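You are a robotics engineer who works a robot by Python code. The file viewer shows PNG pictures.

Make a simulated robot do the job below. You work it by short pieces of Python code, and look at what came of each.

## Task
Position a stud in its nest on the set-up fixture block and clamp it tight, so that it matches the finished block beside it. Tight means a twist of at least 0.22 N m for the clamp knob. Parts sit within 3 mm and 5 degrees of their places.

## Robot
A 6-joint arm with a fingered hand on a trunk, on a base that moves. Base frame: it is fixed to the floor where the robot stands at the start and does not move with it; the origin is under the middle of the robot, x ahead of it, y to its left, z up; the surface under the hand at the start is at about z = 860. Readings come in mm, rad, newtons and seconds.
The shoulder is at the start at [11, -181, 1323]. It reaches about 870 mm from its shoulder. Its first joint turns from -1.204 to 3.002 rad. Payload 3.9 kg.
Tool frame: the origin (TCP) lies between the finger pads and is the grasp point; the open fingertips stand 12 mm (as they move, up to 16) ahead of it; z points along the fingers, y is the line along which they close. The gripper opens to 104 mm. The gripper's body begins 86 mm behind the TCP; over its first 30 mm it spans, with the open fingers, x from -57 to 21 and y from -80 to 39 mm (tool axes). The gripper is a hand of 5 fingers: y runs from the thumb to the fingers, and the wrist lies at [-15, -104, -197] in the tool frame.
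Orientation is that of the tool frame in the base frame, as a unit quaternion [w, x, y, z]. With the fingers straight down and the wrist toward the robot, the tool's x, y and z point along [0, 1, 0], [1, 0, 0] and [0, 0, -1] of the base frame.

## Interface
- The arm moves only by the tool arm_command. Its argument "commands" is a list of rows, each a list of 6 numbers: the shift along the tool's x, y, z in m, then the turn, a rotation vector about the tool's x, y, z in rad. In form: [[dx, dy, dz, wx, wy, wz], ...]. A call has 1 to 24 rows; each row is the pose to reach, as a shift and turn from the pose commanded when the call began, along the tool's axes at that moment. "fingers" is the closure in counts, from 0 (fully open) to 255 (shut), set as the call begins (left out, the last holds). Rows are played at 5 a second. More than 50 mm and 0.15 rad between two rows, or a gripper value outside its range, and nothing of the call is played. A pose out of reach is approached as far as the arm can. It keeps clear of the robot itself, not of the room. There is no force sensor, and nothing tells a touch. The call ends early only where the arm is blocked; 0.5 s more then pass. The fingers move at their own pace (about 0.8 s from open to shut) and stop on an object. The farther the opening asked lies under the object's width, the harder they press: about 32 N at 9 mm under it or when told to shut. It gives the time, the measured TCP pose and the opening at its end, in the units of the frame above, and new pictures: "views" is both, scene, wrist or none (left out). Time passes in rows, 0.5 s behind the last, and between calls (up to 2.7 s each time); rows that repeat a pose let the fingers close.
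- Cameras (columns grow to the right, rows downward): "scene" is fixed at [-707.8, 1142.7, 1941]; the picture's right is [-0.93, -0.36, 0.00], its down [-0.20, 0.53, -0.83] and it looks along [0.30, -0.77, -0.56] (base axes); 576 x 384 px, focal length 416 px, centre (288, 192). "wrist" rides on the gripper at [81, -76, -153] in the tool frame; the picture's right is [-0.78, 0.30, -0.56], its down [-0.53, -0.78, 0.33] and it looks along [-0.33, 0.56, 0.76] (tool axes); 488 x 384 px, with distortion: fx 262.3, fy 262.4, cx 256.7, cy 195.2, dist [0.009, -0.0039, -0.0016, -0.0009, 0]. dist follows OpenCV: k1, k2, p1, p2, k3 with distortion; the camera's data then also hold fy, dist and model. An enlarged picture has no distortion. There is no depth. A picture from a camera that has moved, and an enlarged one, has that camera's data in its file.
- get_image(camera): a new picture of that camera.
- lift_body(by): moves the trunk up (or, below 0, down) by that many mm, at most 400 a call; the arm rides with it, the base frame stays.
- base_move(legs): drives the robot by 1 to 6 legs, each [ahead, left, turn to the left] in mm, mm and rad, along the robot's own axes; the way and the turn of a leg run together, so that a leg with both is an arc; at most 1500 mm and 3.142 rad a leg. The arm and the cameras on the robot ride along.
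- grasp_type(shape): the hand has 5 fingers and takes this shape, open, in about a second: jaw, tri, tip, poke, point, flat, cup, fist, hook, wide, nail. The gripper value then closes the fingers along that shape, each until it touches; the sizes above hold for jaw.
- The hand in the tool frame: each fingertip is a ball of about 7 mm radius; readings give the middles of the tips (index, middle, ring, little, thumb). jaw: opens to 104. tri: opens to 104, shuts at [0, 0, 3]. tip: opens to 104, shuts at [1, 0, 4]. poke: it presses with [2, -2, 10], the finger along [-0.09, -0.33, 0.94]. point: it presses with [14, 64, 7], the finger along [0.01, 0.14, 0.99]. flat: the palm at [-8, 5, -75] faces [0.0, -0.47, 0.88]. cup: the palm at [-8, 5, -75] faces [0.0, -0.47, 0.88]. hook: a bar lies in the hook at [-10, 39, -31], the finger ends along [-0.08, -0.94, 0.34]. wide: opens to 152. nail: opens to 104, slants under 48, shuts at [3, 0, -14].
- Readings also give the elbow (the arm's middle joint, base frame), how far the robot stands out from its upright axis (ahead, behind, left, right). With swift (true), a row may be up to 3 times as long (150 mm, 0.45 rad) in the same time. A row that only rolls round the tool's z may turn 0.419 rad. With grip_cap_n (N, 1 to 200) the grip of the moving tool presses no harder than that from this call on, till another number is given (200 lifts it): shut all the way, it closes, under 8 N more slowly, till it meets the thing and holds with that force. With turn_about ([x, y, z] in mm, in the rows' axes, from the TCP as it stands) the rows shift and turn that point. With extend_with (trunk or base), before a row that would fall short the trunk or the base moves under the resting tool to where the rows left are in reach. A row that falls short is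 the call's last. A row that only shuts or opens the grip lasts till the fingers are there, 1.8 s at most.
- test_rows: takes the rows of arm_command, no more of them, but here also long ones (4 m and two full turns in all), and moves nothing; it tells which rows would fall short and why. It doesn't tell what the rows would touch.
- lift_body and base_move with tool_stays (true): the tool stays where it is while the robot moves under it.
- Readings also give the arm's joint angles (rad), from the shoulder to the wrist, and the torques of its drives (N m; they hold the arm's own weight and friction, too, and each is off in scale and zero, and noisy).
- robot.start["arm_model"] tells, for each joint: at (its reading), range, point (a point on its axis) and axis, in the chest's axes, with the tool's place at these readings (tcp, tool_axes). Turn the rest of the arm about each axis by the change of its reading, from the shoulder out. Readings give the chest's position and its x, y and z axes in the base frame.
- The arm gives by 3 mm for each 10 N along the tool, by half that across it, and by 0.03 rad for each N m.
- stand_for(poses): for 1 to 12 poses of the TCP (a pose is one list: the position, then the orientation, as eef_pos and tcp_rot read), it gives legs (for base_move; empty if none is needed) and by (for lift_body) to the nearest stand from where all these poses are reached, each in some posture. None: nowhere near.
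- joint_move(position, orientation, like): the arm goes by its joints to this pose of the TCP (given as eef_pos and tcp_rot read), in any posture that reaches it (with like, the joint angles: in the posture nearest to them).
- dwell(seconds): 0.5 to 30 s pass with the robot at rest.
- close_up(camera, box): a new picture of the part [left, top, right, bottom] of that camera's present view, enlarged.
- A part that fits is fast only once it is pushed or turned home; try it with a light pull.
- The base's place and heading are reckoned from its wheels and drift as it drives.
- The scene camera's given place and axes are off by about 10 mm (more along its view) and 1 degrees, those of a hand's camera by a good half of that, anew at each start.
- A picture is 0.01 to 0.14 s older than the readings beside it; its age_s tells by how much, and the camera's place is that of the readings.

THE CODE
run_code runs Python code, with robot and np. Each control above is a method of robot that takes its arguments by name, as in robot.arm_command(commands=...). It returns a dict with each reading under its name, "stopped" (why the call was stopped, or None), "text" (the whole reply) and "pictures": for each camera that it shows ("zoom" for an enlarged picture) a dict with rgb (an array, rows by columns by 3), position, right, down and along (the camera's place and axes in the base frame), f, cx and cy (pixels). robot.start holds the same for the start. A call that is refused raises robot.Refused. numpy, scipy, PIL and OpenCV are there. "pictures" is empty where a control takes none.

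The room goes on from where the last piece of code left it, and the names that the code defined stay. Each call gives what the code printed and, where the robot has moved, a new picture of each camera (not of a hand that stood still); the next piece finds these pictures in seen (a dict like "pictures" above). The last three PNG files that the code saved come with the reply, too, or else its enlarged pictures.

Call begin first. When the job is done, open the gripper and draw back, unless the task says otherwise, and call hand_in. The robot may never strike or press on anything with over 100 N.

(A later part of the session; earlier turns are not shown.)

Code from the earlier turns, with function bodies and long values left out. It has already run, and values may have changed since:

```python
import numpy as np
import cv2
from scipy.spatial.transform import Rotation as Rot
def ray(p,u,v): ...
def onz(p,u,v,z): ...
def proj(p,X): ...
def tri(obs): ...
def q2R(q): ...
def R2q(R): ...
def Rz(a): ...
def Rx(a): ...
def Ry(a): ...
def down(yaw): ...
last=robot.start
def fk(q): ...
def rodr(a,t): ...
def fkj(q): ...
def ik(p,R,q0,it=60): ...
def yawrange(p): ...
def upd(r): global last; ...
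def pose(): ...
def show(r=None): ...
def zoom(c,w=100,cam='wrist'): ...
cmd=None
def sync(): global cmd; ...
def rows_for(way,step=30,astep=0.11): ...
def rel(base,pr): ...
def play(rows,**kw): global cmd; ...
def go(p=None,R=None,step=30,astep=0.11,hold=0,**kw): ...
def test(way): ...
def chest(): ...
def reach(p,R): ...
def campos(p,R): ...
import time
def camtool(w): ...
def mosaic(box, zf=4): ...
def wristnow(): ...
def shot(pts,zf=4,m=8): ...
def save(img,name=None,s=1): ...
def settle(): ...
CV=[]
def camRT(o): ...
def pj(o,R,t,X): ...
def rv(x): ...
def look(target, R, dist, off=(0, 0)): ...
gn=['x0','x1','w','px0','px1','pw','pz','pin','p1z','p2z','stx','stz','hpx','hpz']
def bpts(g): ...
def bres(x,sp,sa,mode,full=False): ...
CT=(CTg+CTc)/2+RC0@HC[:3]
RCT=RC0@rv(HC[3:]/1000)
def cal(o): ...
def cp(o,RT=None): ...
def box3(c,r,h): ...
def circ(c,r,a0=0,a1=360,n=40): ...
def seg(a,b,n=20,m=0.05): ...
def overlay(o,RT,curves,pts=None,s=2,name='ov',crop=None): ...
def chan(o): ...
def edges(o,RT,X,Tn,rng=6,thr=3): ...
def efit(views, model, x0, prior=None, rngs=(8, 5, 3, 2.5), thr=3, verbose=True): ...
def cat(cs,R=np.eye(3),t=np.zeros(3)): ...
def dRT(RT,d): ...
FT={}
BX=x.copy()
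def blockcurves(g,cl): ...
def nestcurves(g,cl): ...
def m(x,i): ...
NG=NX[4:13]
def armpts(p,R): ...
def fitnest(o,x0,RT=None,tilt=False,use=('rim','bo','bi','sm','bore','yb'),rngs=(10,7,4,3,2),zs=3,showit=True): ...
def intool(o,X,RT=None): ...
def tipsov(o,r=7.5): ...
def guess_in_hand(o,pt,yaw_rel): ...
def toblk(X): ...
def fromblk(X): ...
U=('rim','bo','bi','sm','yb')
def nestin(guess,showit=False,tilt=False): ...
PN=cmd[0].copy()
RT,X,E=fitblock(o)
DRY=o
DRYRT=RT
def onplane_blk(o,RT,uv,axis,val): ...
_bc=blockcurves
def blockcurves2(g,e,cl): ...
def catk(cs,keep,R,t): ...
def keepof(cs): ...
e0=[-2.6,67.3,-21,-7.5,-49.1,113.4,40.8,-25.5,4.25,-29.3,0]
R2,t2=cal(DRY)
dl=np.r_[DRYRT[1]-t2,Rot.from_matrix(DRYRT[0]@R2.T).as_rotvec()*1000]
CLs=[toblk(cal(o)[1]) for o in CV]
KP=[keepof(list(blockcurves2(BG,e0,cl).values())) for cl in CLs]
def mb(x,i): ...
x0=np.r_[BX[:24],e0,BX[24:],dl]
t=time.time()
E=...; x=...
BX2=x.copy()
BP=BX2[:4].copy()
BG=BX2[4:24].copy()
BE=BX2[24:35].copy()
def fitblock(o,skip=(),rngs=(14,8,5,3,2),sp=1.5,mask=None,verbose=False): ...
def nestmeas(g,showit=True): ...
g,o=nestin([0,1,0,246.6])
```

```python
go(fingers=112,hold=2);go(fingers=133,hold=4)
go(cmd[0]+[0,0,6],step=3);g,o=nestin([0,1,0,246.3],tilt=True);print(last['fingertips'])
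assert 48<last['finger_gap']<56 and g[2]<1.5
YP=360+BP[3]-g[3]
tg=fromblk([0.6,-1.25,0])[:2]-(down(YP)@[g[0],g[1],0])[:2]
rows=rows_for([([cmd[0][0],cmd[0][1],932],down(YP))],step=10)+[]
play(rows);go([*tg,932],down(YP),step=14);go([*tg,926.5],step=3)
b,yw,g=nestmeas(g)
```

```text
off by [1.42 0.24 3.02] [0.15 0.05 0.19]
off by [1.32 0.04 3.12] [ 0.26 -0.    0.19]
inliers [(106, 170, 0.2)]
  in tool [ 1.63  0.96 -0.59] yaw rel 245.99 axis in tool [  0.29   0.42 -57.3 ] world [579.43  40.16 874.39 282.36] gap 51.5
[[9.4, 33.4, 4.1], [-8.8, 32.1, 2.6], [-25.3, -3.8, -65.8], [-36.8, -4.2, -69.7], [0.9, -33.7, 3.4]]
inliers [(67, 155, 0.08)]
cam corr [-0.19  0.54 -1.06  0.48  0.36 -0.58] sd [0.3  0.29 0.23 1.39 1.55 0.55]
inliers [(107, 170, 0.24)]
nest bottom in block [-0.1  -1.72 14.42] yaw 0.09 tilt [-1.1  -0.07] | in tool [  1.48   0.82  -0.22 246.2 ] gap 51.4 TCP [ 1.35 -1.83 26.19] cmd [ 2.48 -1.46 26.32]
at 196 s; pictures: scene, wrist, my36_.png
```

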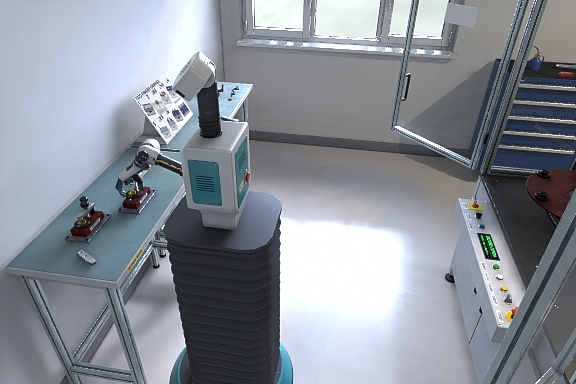

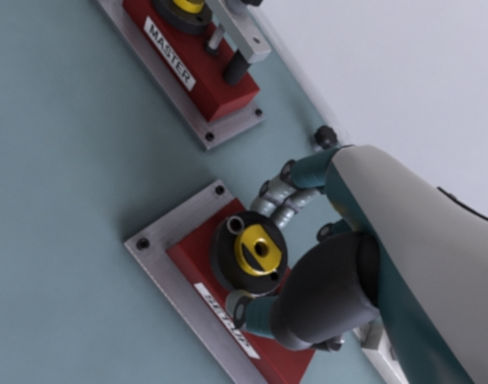

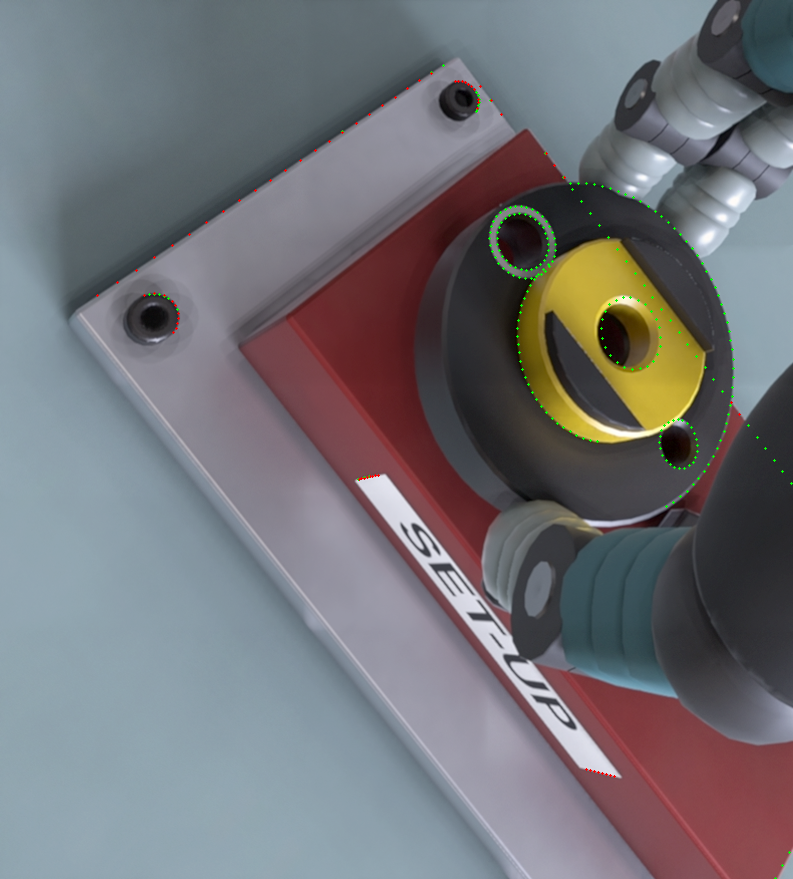

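```python
def shiftblk(d,yaw=0,**kw): return go(cmd[0]+Rz(BP[3])@np.array(d,float),Rz(yaw)@cmd[1],**kw)
shiftblk([-b[0],-b[1],-2.5],hold=1);b,yw,g=nestmeas(g,False)
if np.hypot(*b[:2])>0.5:
    shiftblk([-b[0],-b[1],-0.7],hold=1);b,yw,g=nestmeas(g,False)
if np.hypot(*b[:2])<0.8:
    shiftblk([-b[0]/2,-b[1]/2,-4.5],step=1.5,hold=1);b,yw,g=nestmeas(g)
```

```text
inliers [(69, 155, 0.07)]
cam corr [ 0.64  0.16 -1.46  0.4   0.22 -0.25] sd [0.29 0.29 0.23 1.38 1.53 0.53]
inliers [(109, 170, 0.22)]
nest bottom in block [ 0.13  0.38 12.16] yaw 0.04 tilt [-1.19 -0.15] | in tool [  1.44   0.86  -0.12 246.16] gap 51.4 TCP [ 1.54  0.21 24.03] cmd [ 2.58  0.26 23.82]
inliers [(73, 155, 0.1)]
cam corr [ 0.18  0.32 -0.38  0.2   0.19 -0.12] sd [0.28 0.28 0.21 1.34 1.51 0.54]
inliers [(108, 170, 0.31)]
nest bottom in block [0.57 0.42 8.85] yaw -0.04 tilt [-1.43  0.14] | in tool [  1.61   0.65  -0.55 246.08] gap 51.4 TCP [ 2.02  0.58 20.29] cmd [ 2.52  0.07 19.32]
at 198 s; pictures: scene, wrist, my37_.png
```

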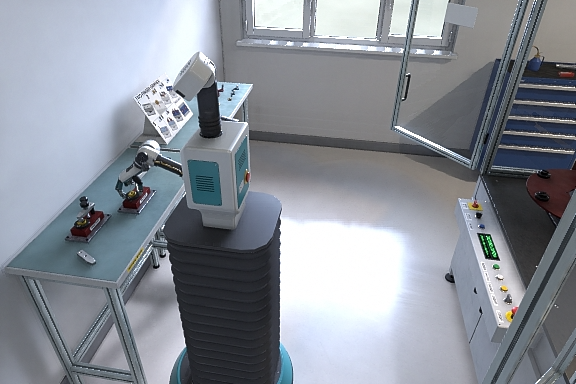

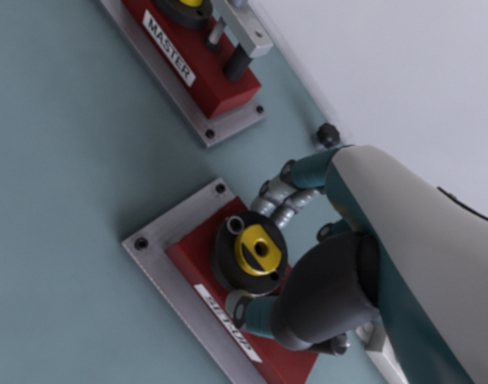

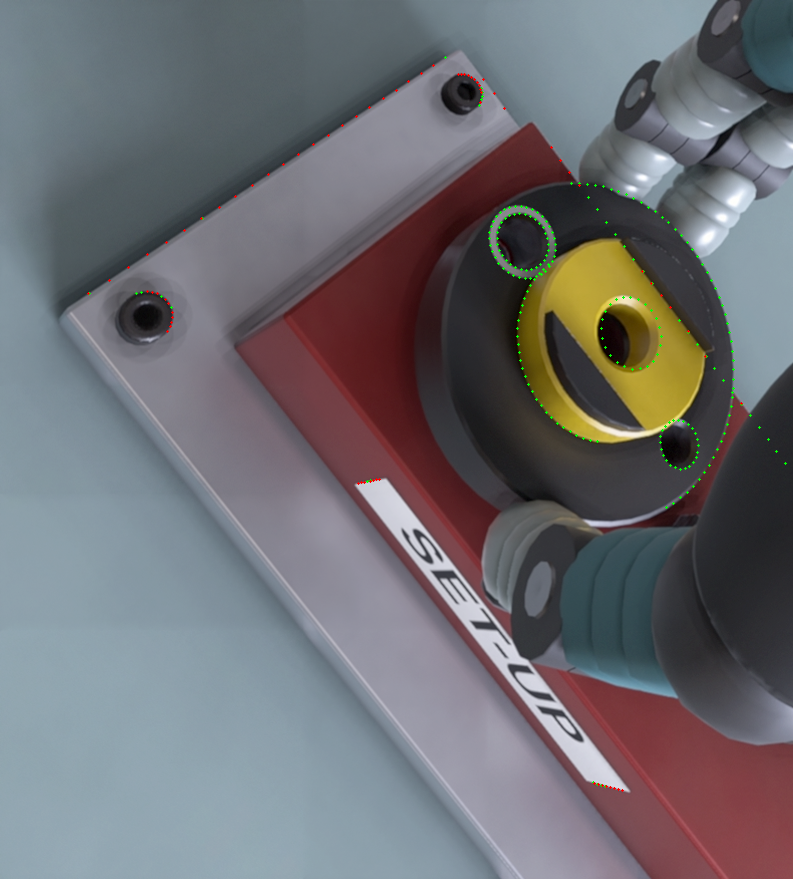

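```python
shiftblk([-.4,-.3,-3.5],step=1.2,hold=1);b,yw,g=nestmeas(g,False)
if b[2]<7:
    shiftblk([-b[0]/2,-b[1]/2,-b[2]+0.3],step=1.2,hold=1);b,yw,g=nestmeas(g)
```

```text
off by [ 0.77 -0.76  3.4 ] [ 0.31  0.1  -0.12]
inliers [(70, 155, 0.09)]
cam corr [ 0.03  1.63 -1.1   0.27  0.83 -0.02] sd [0.28 0.28 0.22 1.32 1.51 0.54]
inliers [(113, 170, 0.28)]
nest bottom in block [0.39 0.76 6.26] yaw 0.17 tilt [0.34 0.34] | in tool [  1.31   0.81  -0.8  246.3 ] gap 51.0 TCP [ 2.    0.61 17.45] cmd [ 2.12 -0.23 15.82]
inliers [(71, 155, 0.07)]
cam corr [-0.18  0.58 -0.74  0.67  0.55 -0.63] sd [0.26 0.26 0.22 1.29 1.47 0.51]
inliers [(97, 170, 0.31)]
nest bottom in block [ 0.43  0.81 -0.43] yaw 0.08 tilt [0.04 1.03] | in tool [  0.65   0.96  -0.99 246.27] gap 51.3 TCP [ 1.46  0.41 10.58] cmd [ 1.92 -0.61  9.86]
at 201 s; pictures: scene, wrist, my38_.png
```

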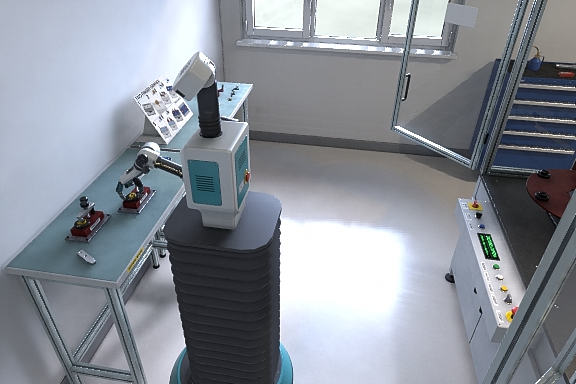

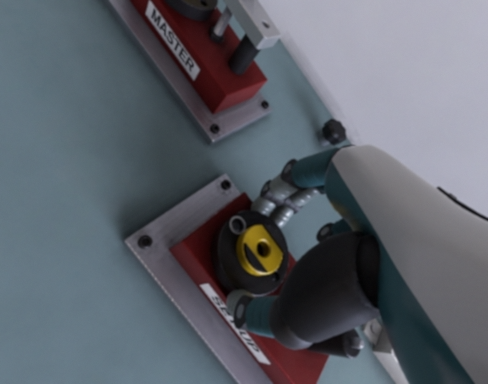

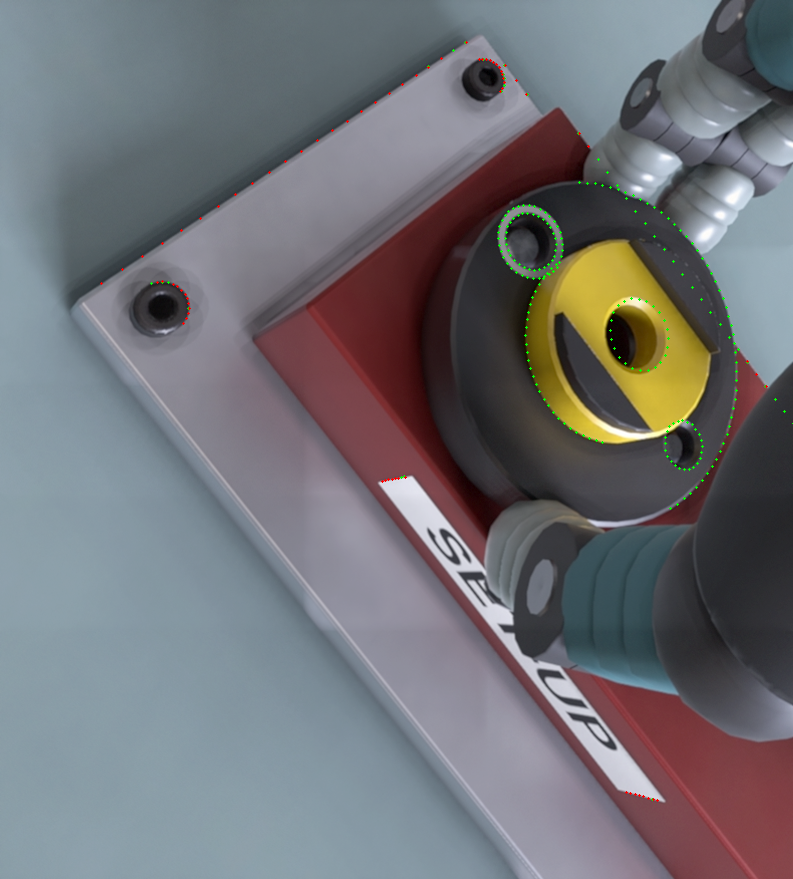

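```python
shiftblk([0,0,-1],hold=1)
go(fingers=85,hold=3);go(cmd[0]+[0,0,20],step=5);go([BP[0]+5,BP[1]-10,1000],step=20);settle()
o=shot([fromblk(p) for p in box3([20,0,0],0,0)+[[-58,50,-29],[-58,-50,-29],[122,50,-29],[122,-50,-29]]],zf=4)
RT,X,E=fitblock(o,skip=('p1','p2'),verbose=True)
o6=shot(box3(fromblk([0,0,12]),28,10),zf=6,m=0)
x=fitnest(o6,[*fromblk([0,0,12]),BP[3]],RT=RT,tilt=True,use=U);print(toblk(x[:3]),x[3]-BP[3],x[4:])
save(zoom((134,193),40,'scene'))
```

```text
off by [1.18 0.14 2.96] [ 0.15  0.05 -0.12]
inliers [(203, 343, 0.1)]
cam corr [-0.03  0.61 -0.37 -0.56  1.59 -0.35] sd [0.19 0.23 0.11 0.74 0.71 0.4 ]
inliers [(109, 170, 0.14)]
[ 0.43  1.03 10.76] -0.06701029592167629 [-0.21  0.41]
at 207 s; pictures: scene, wrist, my39_.png, my40_.png
```

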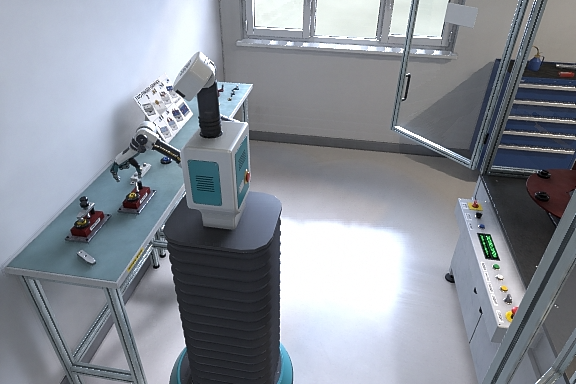

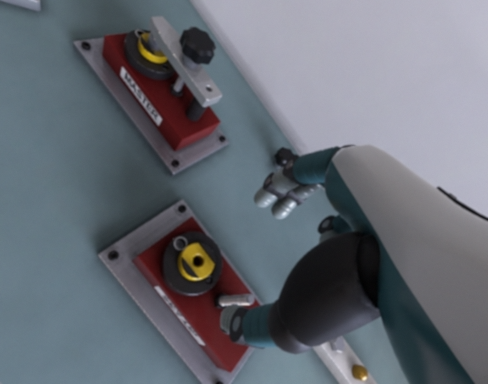

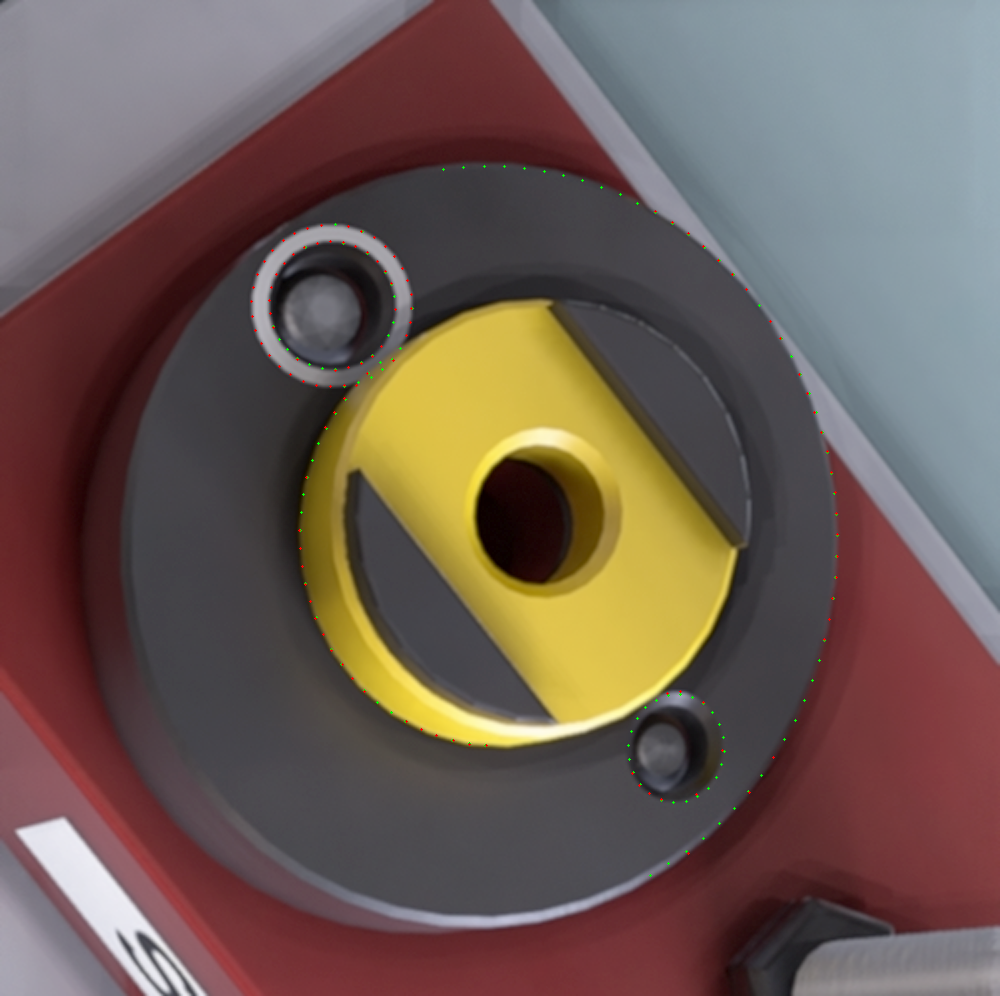

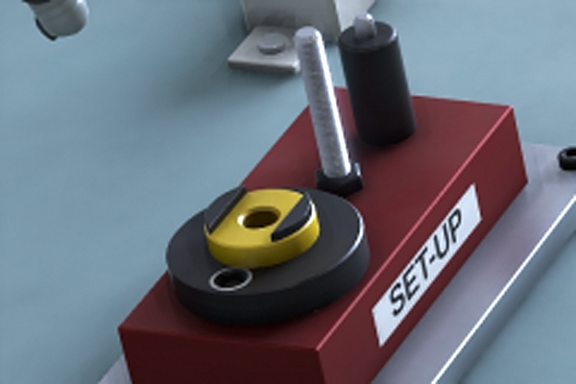

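```python
go([470,-20,1030],down(22))
upd(robot.base_move(legs=[[0,-130,0]]));sync();show()
ST=np.array([596,-268,890.])
for y in (-20,12,30): print([reach([*ST[:2],z],down(y))[1] for z in (990,930,890)],[reach([*BP[:2],z],down(y))[1] for z in (990,930)])
```

```text
{'clock': 209.8, 'eef_pos': [497.1, -146.1, 1029.2], 'tcp_rot': [-0.003, 0.557, 0.83, 0.0], 'finger_gap': 70.0, 'joint angles': [0.361, 0.469, 0.0, 1.946, 0.555, -1.611, 0.03], 'robot x, y, heading': [-61.4, 65.2, 0.21], 'chest position': [-88.6, 54.6, 1323.5]}
[np.float64(0.2), np.float64(0.0), np.float64(0.1)] [np.float64(11.7), np.float64(0.0)]
[np.float64(0.2), np.float64(0.0), np.float64(0.1)] [np.float64(0.1), np.float64(0.1)]
[np.float64(0.0), np.float64(0.2), np.float64(0.0)] [np.float64(0.2), np.float64(0.0)]
at 210 s; pictures: scene, wrist
```

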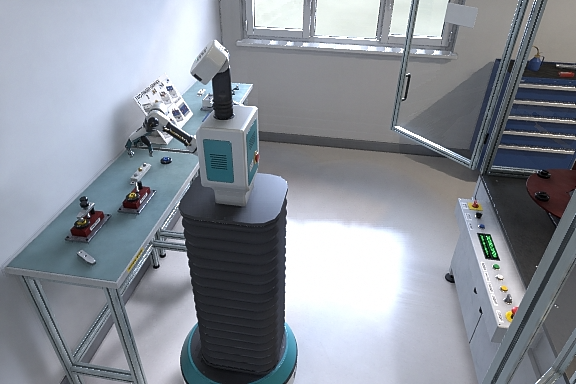

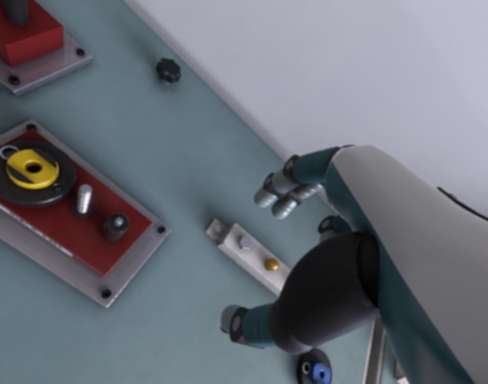

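```python
SV=[]
for p,y in [([592,-268,975],30),([590,-280,960],-30),([520,-262,945],25)]:
    print(reach(p,down(y)))
    go([cmd[0][0],cmd[0][1],max(cmd[0][2],975)]);go([p[0],p[1],max(p[2],975)],down(y),fingers=0);go(p);settle()
    o=shot(box3([594,-262,888],22,18),zf=6,m=0);SV.append(o);save(o)
```

```text
(array([ 0.64,  0.61,  0.  ,  1.19,  0.83, -1.32, -0.53]), np.float64(0.0))
(array([ 0.55,  0.41,  0.  ,  1.28, -0.  , -1.31,  0.61]), np.float64(0.1))
off by [2.5 1.1 1.4] [-0.06 -0.1  -0.  ]
(array([ 0.25,  0.74,  0.  ,  1.59,  0.88, -1.2 , -0.22]), np.float64(0.0))
off by [1.7 2.2 1.5] [ 0.06  0.1  -0.09]
at 221 s; pictures: scene, wrist, my41_.png, my42_.png, my43_.png
```

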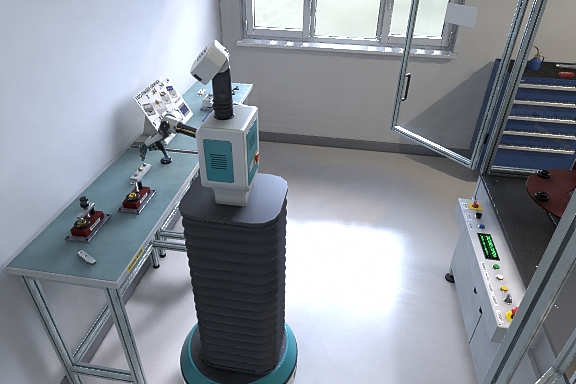

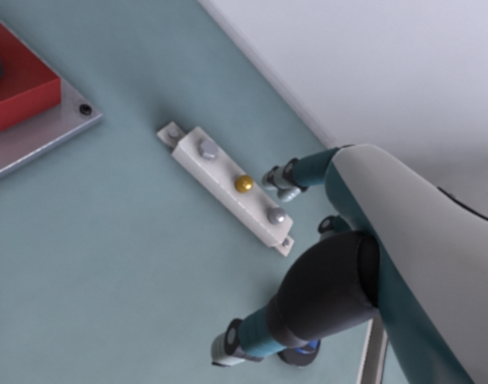

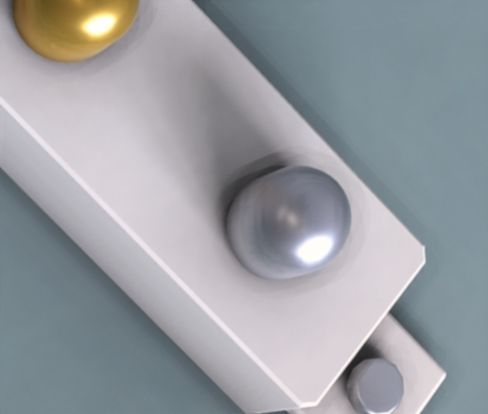

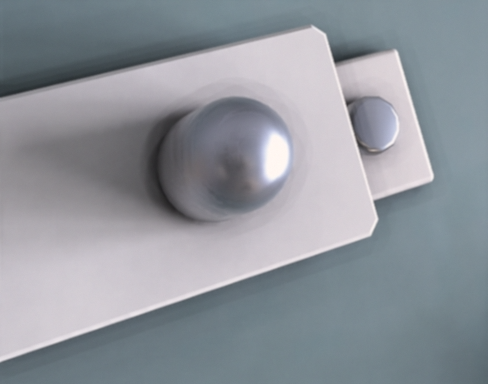

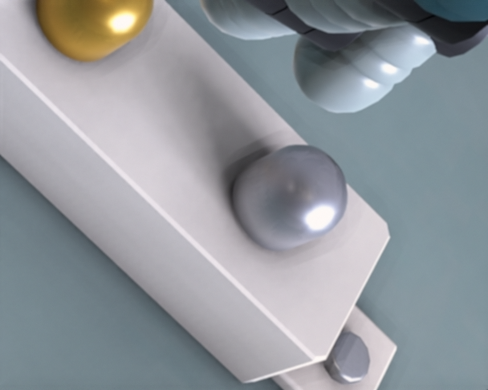

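```python
SVc=[cp(o) for o in SV]
for uv in [[(425,246),(314,25),(385,222)],[(425,259),(326,34),(390,237)],[(303,406),(370,236),(313,361)],[(316,403),(378,221),(326,358)],[(296,216),(237,152),(300,190)]]:
    print(*tri([(o,*x) for o,x in zip(SVc,uv)]))
def sphsil(c,r,cam,a0=-80,a1=80,n=30,up=np.array([0,0,1.])):
    d=np.array(c)-cam;L=np.linalg.norm(d);d/=L;u=up-d*(up@d);u/=np.linalg.norm(u);v=np.cross(d,u);a=np.radians(np.linspace(a0,a1,n))
    rr=r*np.sqrt(1-(r/L)**2);cc=c-d*r*r/L
    return cc+rr*(np.outer(np.cos(a),u)+np.outer(np.sin(a),v)),np.outer(-np.sin(a),u)+np.outer(np.cos(a),v)
def studcurves(base,r,h,rs,cam):
    a=np.degrees(np.arctan2(cam[1]-base[1],cam[0]-base[0]))
    return [circ(base,r,a-80,a+80,24),sphsil(np.array(base)+[0,0,h],rs,cam)]
def ms(x,i):
    RT=dRT(cal(SV[i]),np.r_[x[8+3*i:11+3*i],0,0,0]);Rk=Rz(x[7])
    cs=studcurves(x[:3],x[3],x[4],x[5],RT[1])
    cs.append(cat([seg([-30,x[6],0],[12,x[6],0],20)],Rk,x[:3]))
    return (RT,*cat(cs))
```

```text
[ 624.57 -282.16  883.75] [array([ 1.2, -2.3]), array([-0.6,  1.3]), array([0.2, 1.7])]
[ 623.11 -284.2   883.99] [array([ 2.2, -0.3]), array([0.6, 1. ]), array([-1.7, -0.5])]
[ 591.7  -289.61  883.42] [array([-0.3, -1.4]), array([ 2.1, -0.6]), array([-1.2,  0.2])]
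[ 593.6  -290.57  884.36] [array([ 1.6, -1.3]), array([1.4, 0.6]), array([-1.8,  0.1])]
[ 603.45 -264.02  893.2 ] [array([ 4.3, -1.3]), array([-1.7,  3.1]), array([-1. ,  0.9])]
at 221 s; pictures: none, as the robot has not moved
```

```python
def ms(x,i):
    RT=dRT(cal(SV[i]),np.r_[x[6+3*i:9+3*i],0,0,0])
    return (RT,*cat(studcurves(x[:3],x[3],x[4],x[5],RT[1])))
x,E,s=efit(SV,ms,np.r_[603.4,-264,884,8.5,7,8.5,np.zeros(9)],prior=lambda y:np.r_[y[6:]/.4,(y[2]-884)/.3],rngs=(12,8,5,3),thr=2);print(x);SX=x.copy()
save(np.hstack([cv2.copyMakeBorder(overlay(o,ms(x,i)[0],[ms(x,i)[1]],E[i],s=1),0,420-o['rgb'].shape[0],0,0,0) for i,o in enumerate(SV)]))
save(zoom((146,165),24,'scene'))
upd(robot.grasp_type(shape='nail'));FT['nail']=[]
for f in (0,120,150,170,190,210,230):
    r=go(fingers=f,hold=2);FT['nail'].append((f,r['finger_gap'],r['fingertips']));print(f,r['finger_gap'],r['fingertips'])
    if f==210: save(mosaic([205,170,320,320],4))
go(fingers=0,hold=3)
```

```text
inliers [(35, 54, 0.14), (35, 54, 0.19), (33, 54, 0.28)]
[ 603.19 -264.21  883.92    8.05    9.07    8.24    0.39    0.21    0.16   -0.39   -0.17    0.23   -0.     -0.04   -0.24]
off by [1.4 2.  1.9] [-0.    0.   -0.09]
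0 102.0 [[0.4, 56.7, 2.7], [-8.1, -4.0, -47.2], [-24.9, -6.8, -55.2], [-37.4, -9.0, -62.1], [0.3, -58.8, 2.1]]
off by [1.4 2.  1.9] [-0.    0.   -0.09]
120 54.1 [[-0.3, 33.8, -9.4], [-8.0, -3.9, -47.6], [-24.9, -7.8, -55.9], [-36.1, -8.1, -63.1], [-0.3, -33.4, -9.8]]
off by [1.4 2.  1.9] [-0.    0.   -0.09]
150 43.4 [[0.9, 28.3, -13.8], [-8.4, -4.0, -47.3], [-24.8, -6.9, -55.3], [-36.3, -8.2, -61.5], [1.7, -29.9, -15.1]]
off by [1.4 2.  1.9] [-0.    0.   -0.09]
170 34.6 [[2.2, 25.4, -14.3], [-8.4, -4.4, -47.5], [-24.8, -6.9, -55.3], [-37.0, -7.2, -62.6], [0.6, -24.6, -15.0]]
off by [1.4 2.  1.9] [-0.    0.   -0.09]
190 26.0 [[1.2, 22.0, -12.6], [-8.4, -4.4, -47.5], [-24.8, -6.9, -55.3], [-35.6, -7.9, -62.4], [2.1, -21.2, -15.2]]
off by [1.4 2.  1.9] [-0.    0.   -0.09]
210 17.4 [[2.9, 16.0, -13.3], [-8.4, -4.4, -47.5], [-25.4, -6.6, -55.5], [-37.3, -8.2, -62.0], [2.5, -17.3, -15.1]]
off by [1.4 2.  1.9] [-0.    0.   -0.09]
230 9.8 [[2.2, 14.0, -12.4], [-7.9, -3.9, -47.3], [-25.4, -6.6, -55.5], [-37.3, -8.2, -62.0], [2.3, -12.6, -15.2]]
off by [1.4 2.  1.9] [-0.    0.   -0.09]
at 233 s; pictures: scene, wrist, my44_.png, my45_.png, my46_.png
```

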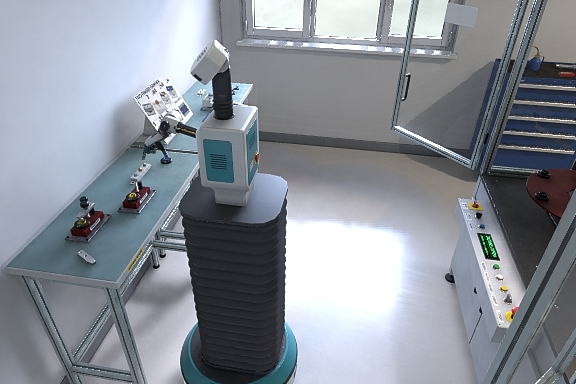

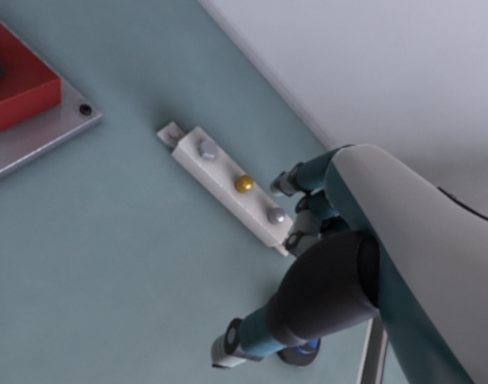

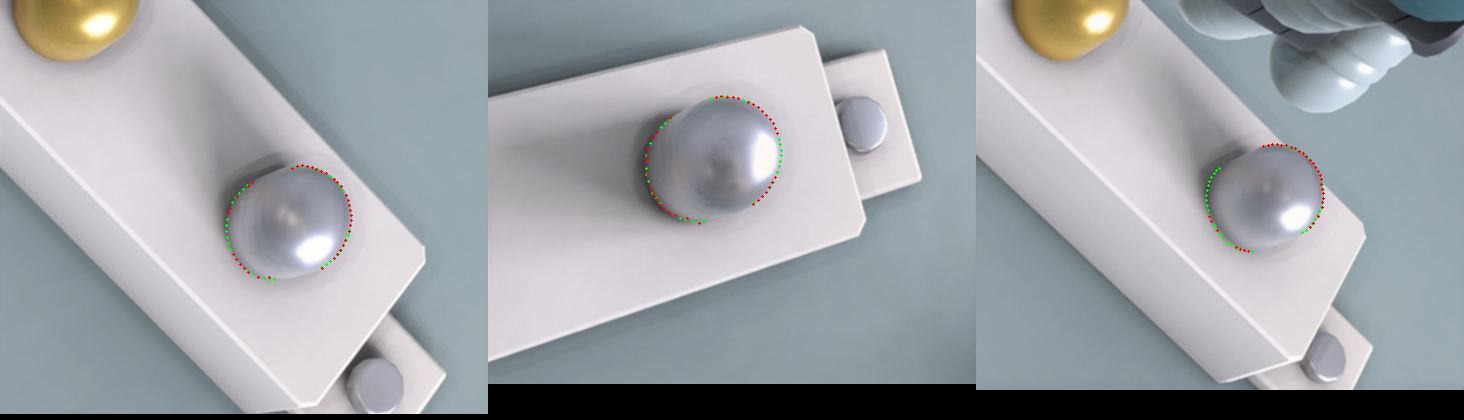

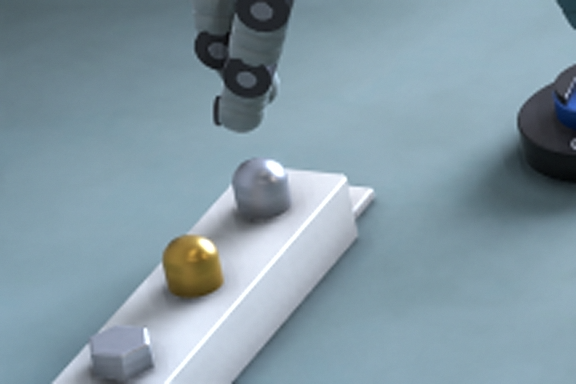

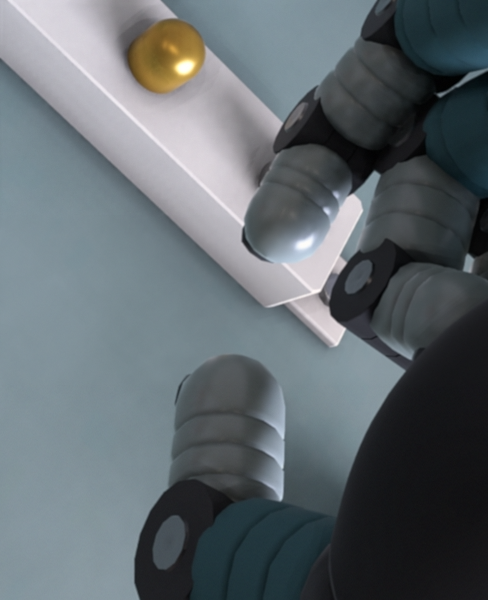

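```python
go(cmd[0]+[0,0,25]);upd(robot.grasp_type(shape='tri'))
YS=20;SP=SX[:3].copy()
tg=SP-down(YS)@[0,2.4,0]
go([tg[0],tg[1],960],down(YS),fingers=175);go([tg[0],tg[1],918],step=10);settle()
SR,SH,SS=8.1,8.8,8.2
def fitstud(o,x0,RT=None,zs=.5,showit=True,rngs=(14,9,5,3),base=True):
    RT=RT or cal(o)
    m=lambda x,i:(RT,*cat(studcurves(x,SR,SH,SS,RT[1])[0 if base else 1:]))
    x,E,s=efit([o],m,x0,prior=lambda y:[(y[2]-x0[2])/zs],rngs=rngs,thr=2)
    if showit: save(overlay(o,RT,[m(x,0)[1]],E[0],s=2))
    return x
o=shot(box3(SP+[0,0,8],10,10),zf=6,m=0);x=fitstud(o,SP);e=intool(o,x);print(x,e)
```

```text
off by [1.26 2.23 2.  ] [-0.2  -0.28 -0.21]
inliers [(40, 54, 0.37)]
[ 602.76 -265.06  884.49] [ 0.15 -0.21 34.44]
at 239 s; pictures: scene, wrist, my47_.png
```

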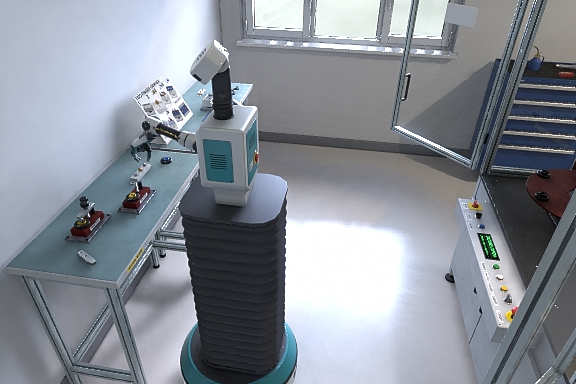

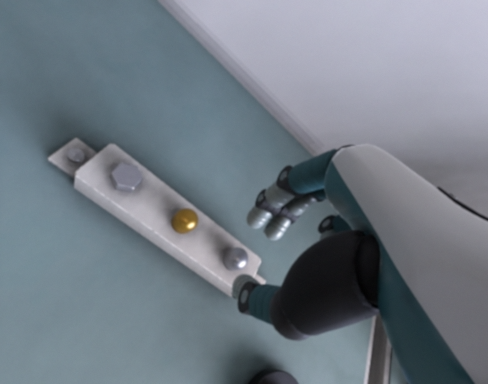

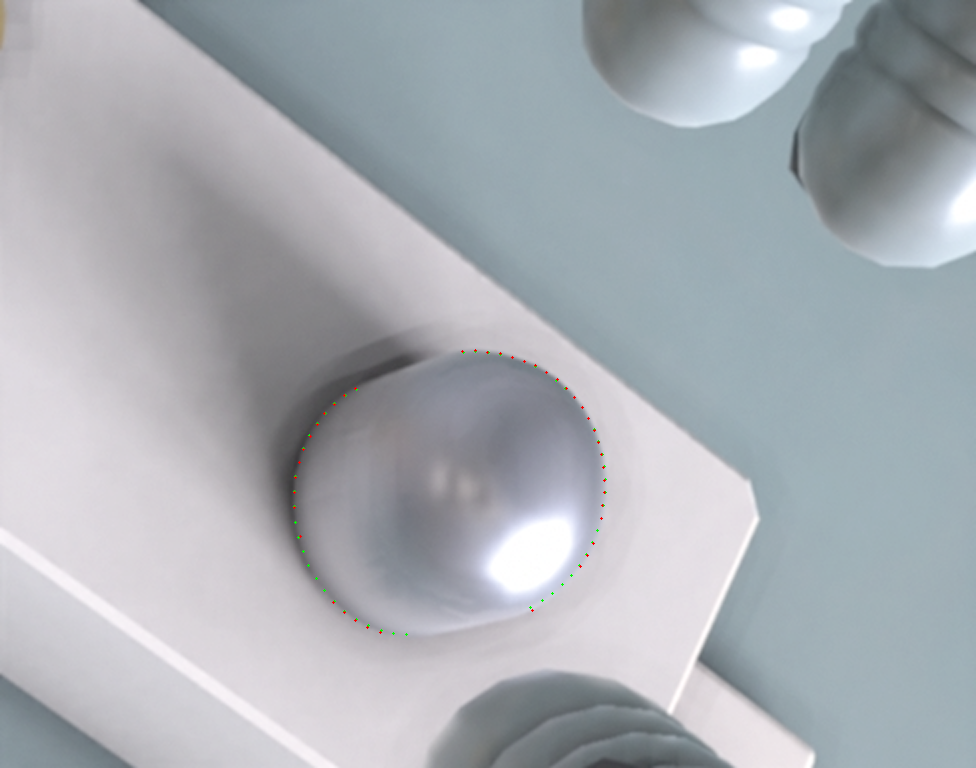

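```python
go(cmd[0]+cmd[1]@[e[0],e[1]-2.4,18],step=6);settle()
o=mosaic([212,212,293,276],6);x=fitstud(o,x,showit=False);e=intool(o,x);print(x,e)
go(cmd[0]+cmd[1]@[e[0],e[1]-2.4,e[2]-11.8],step=2,fingers=195);settle()
o=mosaic([212,212,293,276],6);x=fitstud(o,x,showit=False);e=intool(o,x);print(x,e);print(last['fingertips'],last['finger_gap'])
o=mosaic([212,195,293,300],6);save(overlay(o,(np.eye(3),np.zeros(3)),tipsov(o,6.5),s=2))
```

```text
inliers [(36, 54, 0.36)]
[ 602.08 -264.53  883.44] [-1.19  1.89 18.1 ]
off by [1.54 2.46 1.9 ] [-0.2  -0.28 -0.21]
inliers [(16, 54, 0.71)]
[ 603.27 -263.73  884.47] [ 0.35  3.46 10.82]
[[7.6, 19.2, 3.9], [-9.5, 19.1, 4.1], [-24.8, -6.7, -55.3], [-36.0, -7.3, -62.4], [0.0, -20.0, 3.3]] 23.1
at 242 s; pictures: scene, wrist, my48_.png
```

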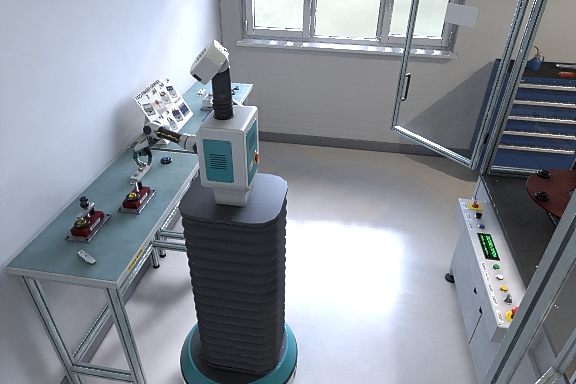

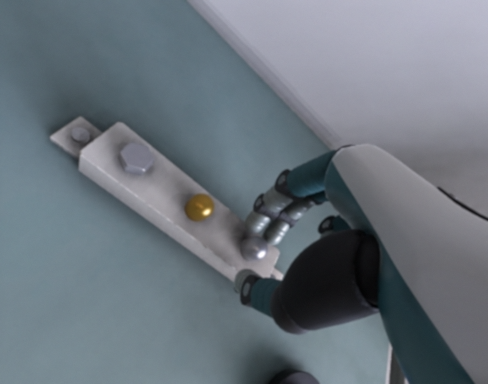

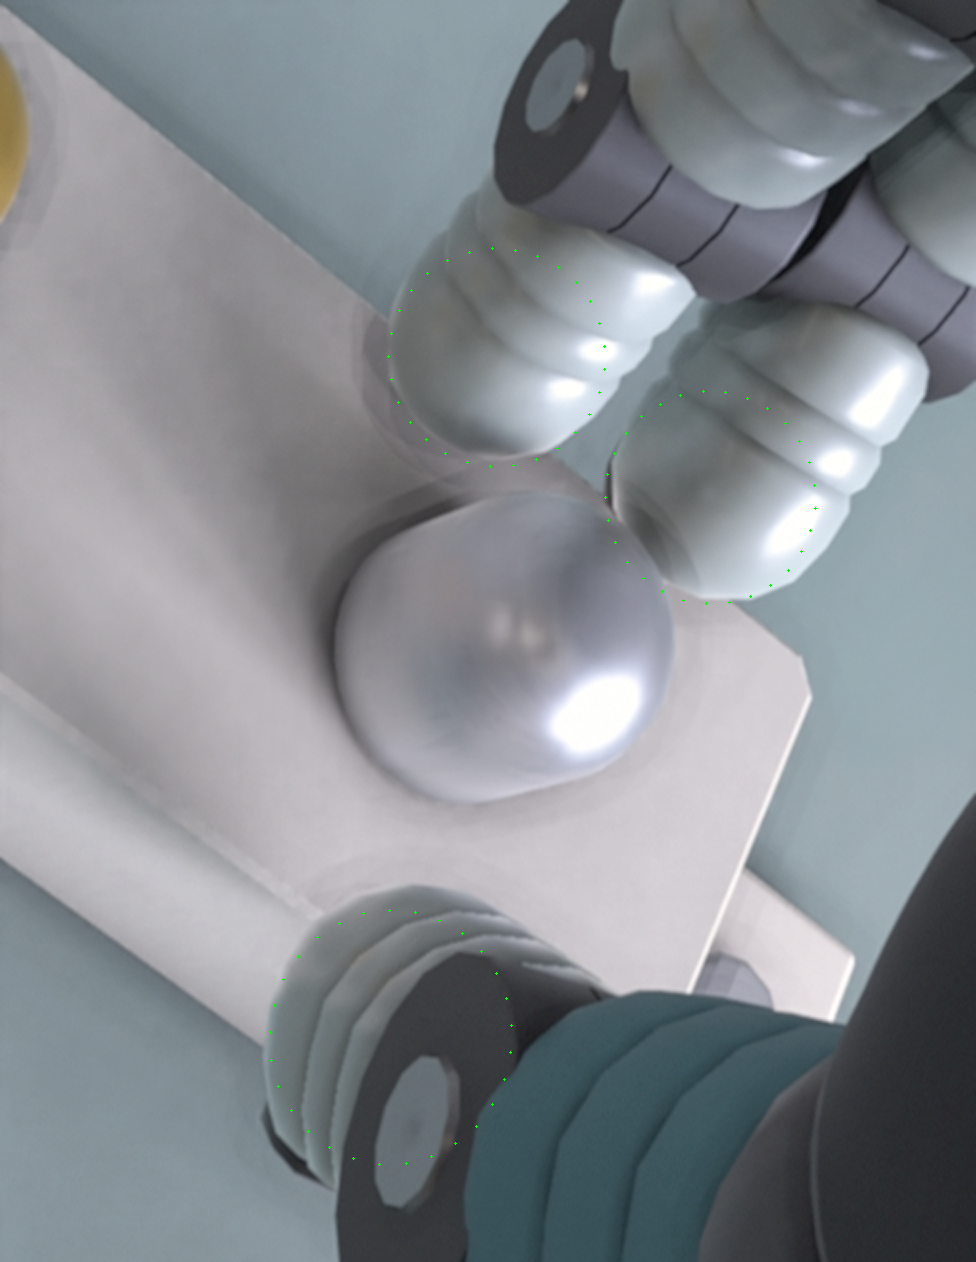

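```python
go(cmd[0]+cmd[1]@[0.2,0.7,-0.3]);ims=[]
for f in (215,225,234):
    go(fingers=f,hold=3);print(f,last['finger_gap'],last['fingertips'],last['eef_pos']);o=mosaic([212,212,293,276],6);ims.append(o['rgb'])
save(np.hstack(ims))
```

```text
off by [2.25 1.44 2.1 ] [-0.2  -0.28 -0.21]
off by [2.25 1.54 2.2 ] [-0.2  -0.28 -0.21]
215 14.0 [[8.8, 14.1, 4.0], [-9.2, 15.0, 3.0], [-25.0, -5.9, -61.6], [-37.1, -7.2, -67.2], [-0.4, -11.8, 2.8]] [601.2, -265.1, 896.2]
off by [2.05 1.54 2.2 ] [-0.2  -0.28 -0.21]
225 12.8 [[8.0, 12.7, 3.9], [-9.2, 14.0, 3.2], [-25.0, -5.9, -61.6], [-36.1, -7.0, -67.6], [0.1, -11.2, 1.6]] [601.0, -265.1, 896.2]
off by [1.95 1.44 2.4 ] [-0.2  -0.28 -0.21]
234 11.6 [[8.0, 12.7, 3.9], [-8.9, 12.8, 2.6], [-26.2, -5.1, -64.6], [-36.7, -6.5, -70.1], [0.3, -10.5, 1.3]] [600.9, -265.2, 896.4]
at 247 s; pictures: scene, wrist, my49_.png
```

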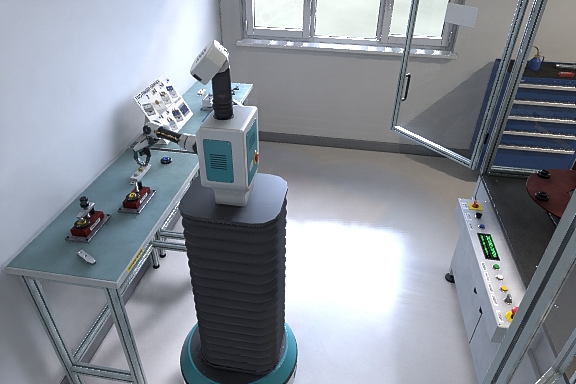

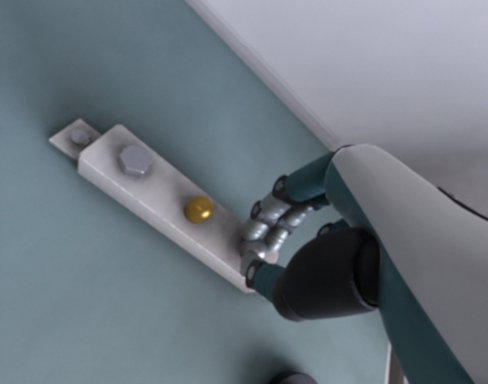

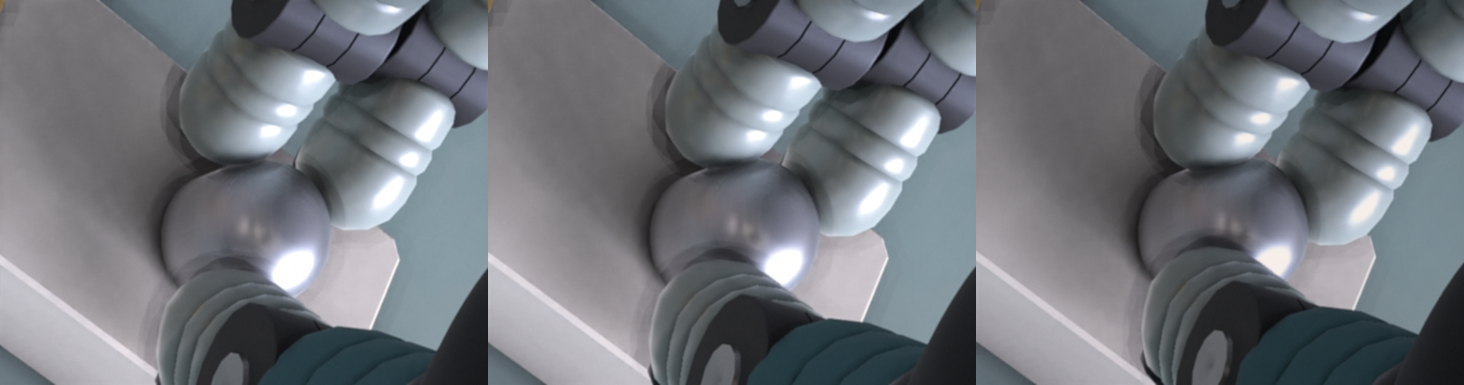

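```python
ims=[]
go(cmd[0]+[0,0,6],step=2);settle();print(last['finger_gap'],last['fingertips'],last['eef_pos']);o=mosaic([205,212,286,276],6);ims.append(o['rgb'])
upd(robot.dwell(seconds=6));print(last['finger_gap'],last['fingertips'],last['eef_pos']);o=mosaic([205,212,286,276],6);ims.append(o['rgb'])
save(np.hstack(ims));save(zoom((146,163),24,'scene'))
```

```text
10.7 [[9.8, 12.6, 4.2], [-8.9, 12.8, 2.6], [-26.2, -5.1, -64.6], [-36.7, -6.5, -70.1], [0.3, -10.5, 1.3]] [600.3, -265.2, 901.5]
10.1 [[9.8, 12.6, 4.2], [-8.9, 12.8, 2.6], [-24.1, -3.8, -65.3], [-36.9, -5.4, -71.5], [1.2, -9.0, 1.8]] [600.3, -265.2, 901.4]
at 255 s; pictures: scene, wrist, my50_.png, my51_.png
```

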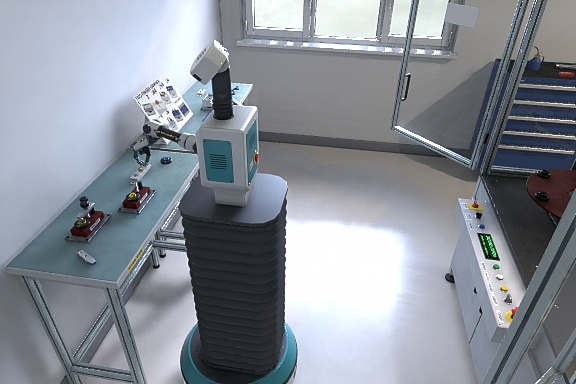

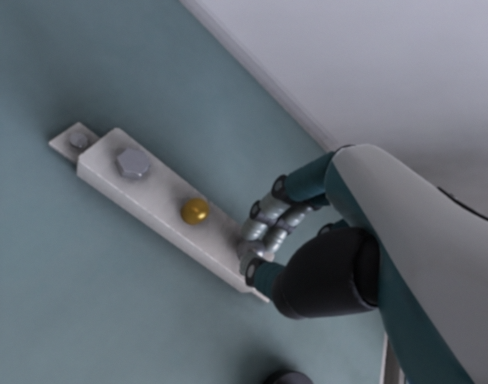

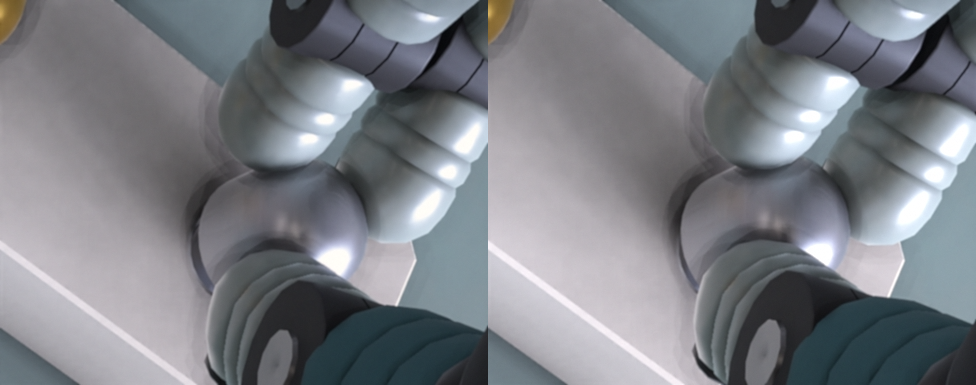

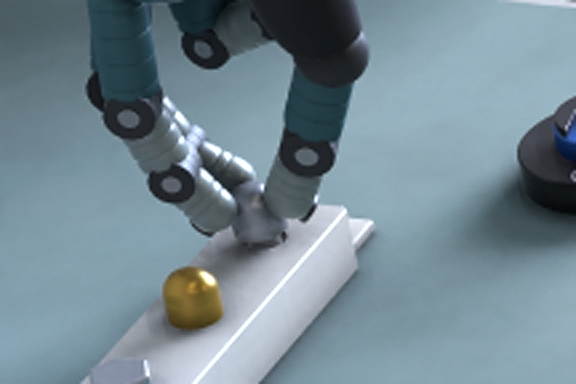

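```python
go(cmd[0]+[0,0,-5.5],step=2);go(fingers=195,hold=3);settle()
o=mosaic([212,212,293,276],6);x=fitstud(o,x,showit=False,zs=1);e=intool(o,x);print(x,e,last['eef_pos'])
for k in range(2):
    go(cmd[0]+[0,0,-1]);settle();o=mosaic([212,212,293,276],6);x=fitstud(o,x,showit=False,zs=1);e=intool(o,x);print(x,e,last['eef_pos'],last['fingertips'])
save(zoom((146,163),24,'scene'));save(o)
```

```text
off by [1.95 0.44 4.  ] [-0.17 -0.44 -0.21]
inliers [(32, 54, 0.32)]
[ 603.87 -265.35  882.23] [-0.24  3.29 13.06] [600.9, -267.3, 895.8]
off by [2.25 1.44 1.7 ] [-0.13 -0.19 -0.05]
inliers [(29, 54, 0.47)]
[ 604.98 -264.64  883.36] [-0.88  3.14 11.55] [601.1, -265.2, 895.1] [[8.8, 19.1, 3.7], [-7.5, 19.5, 4.6], [-24.8, -7.1, -55.2], [-36.2, -7.6, -62.9], [0.5, -19.3, 2.3]]
off by [2.15 1.94 1.3 ] [-0.13 -0.19 -0.21]
inliers [(30, 54, 0.32)]
[ 604.17 -264.72  882.66] [-0.66  3.23 10.6 ] [601.2, -264.5, 893.9] [[8.8, 19.1, 3.7], [-7.5, 19.5, 4.6], [-24.8, -7.1, -55.2], [-36.2, -7.6, -62.9], [0.5, -19.3, 2.3]]
at 261 s; pictures: scene, wrist, my52_.png, my53_.png
```

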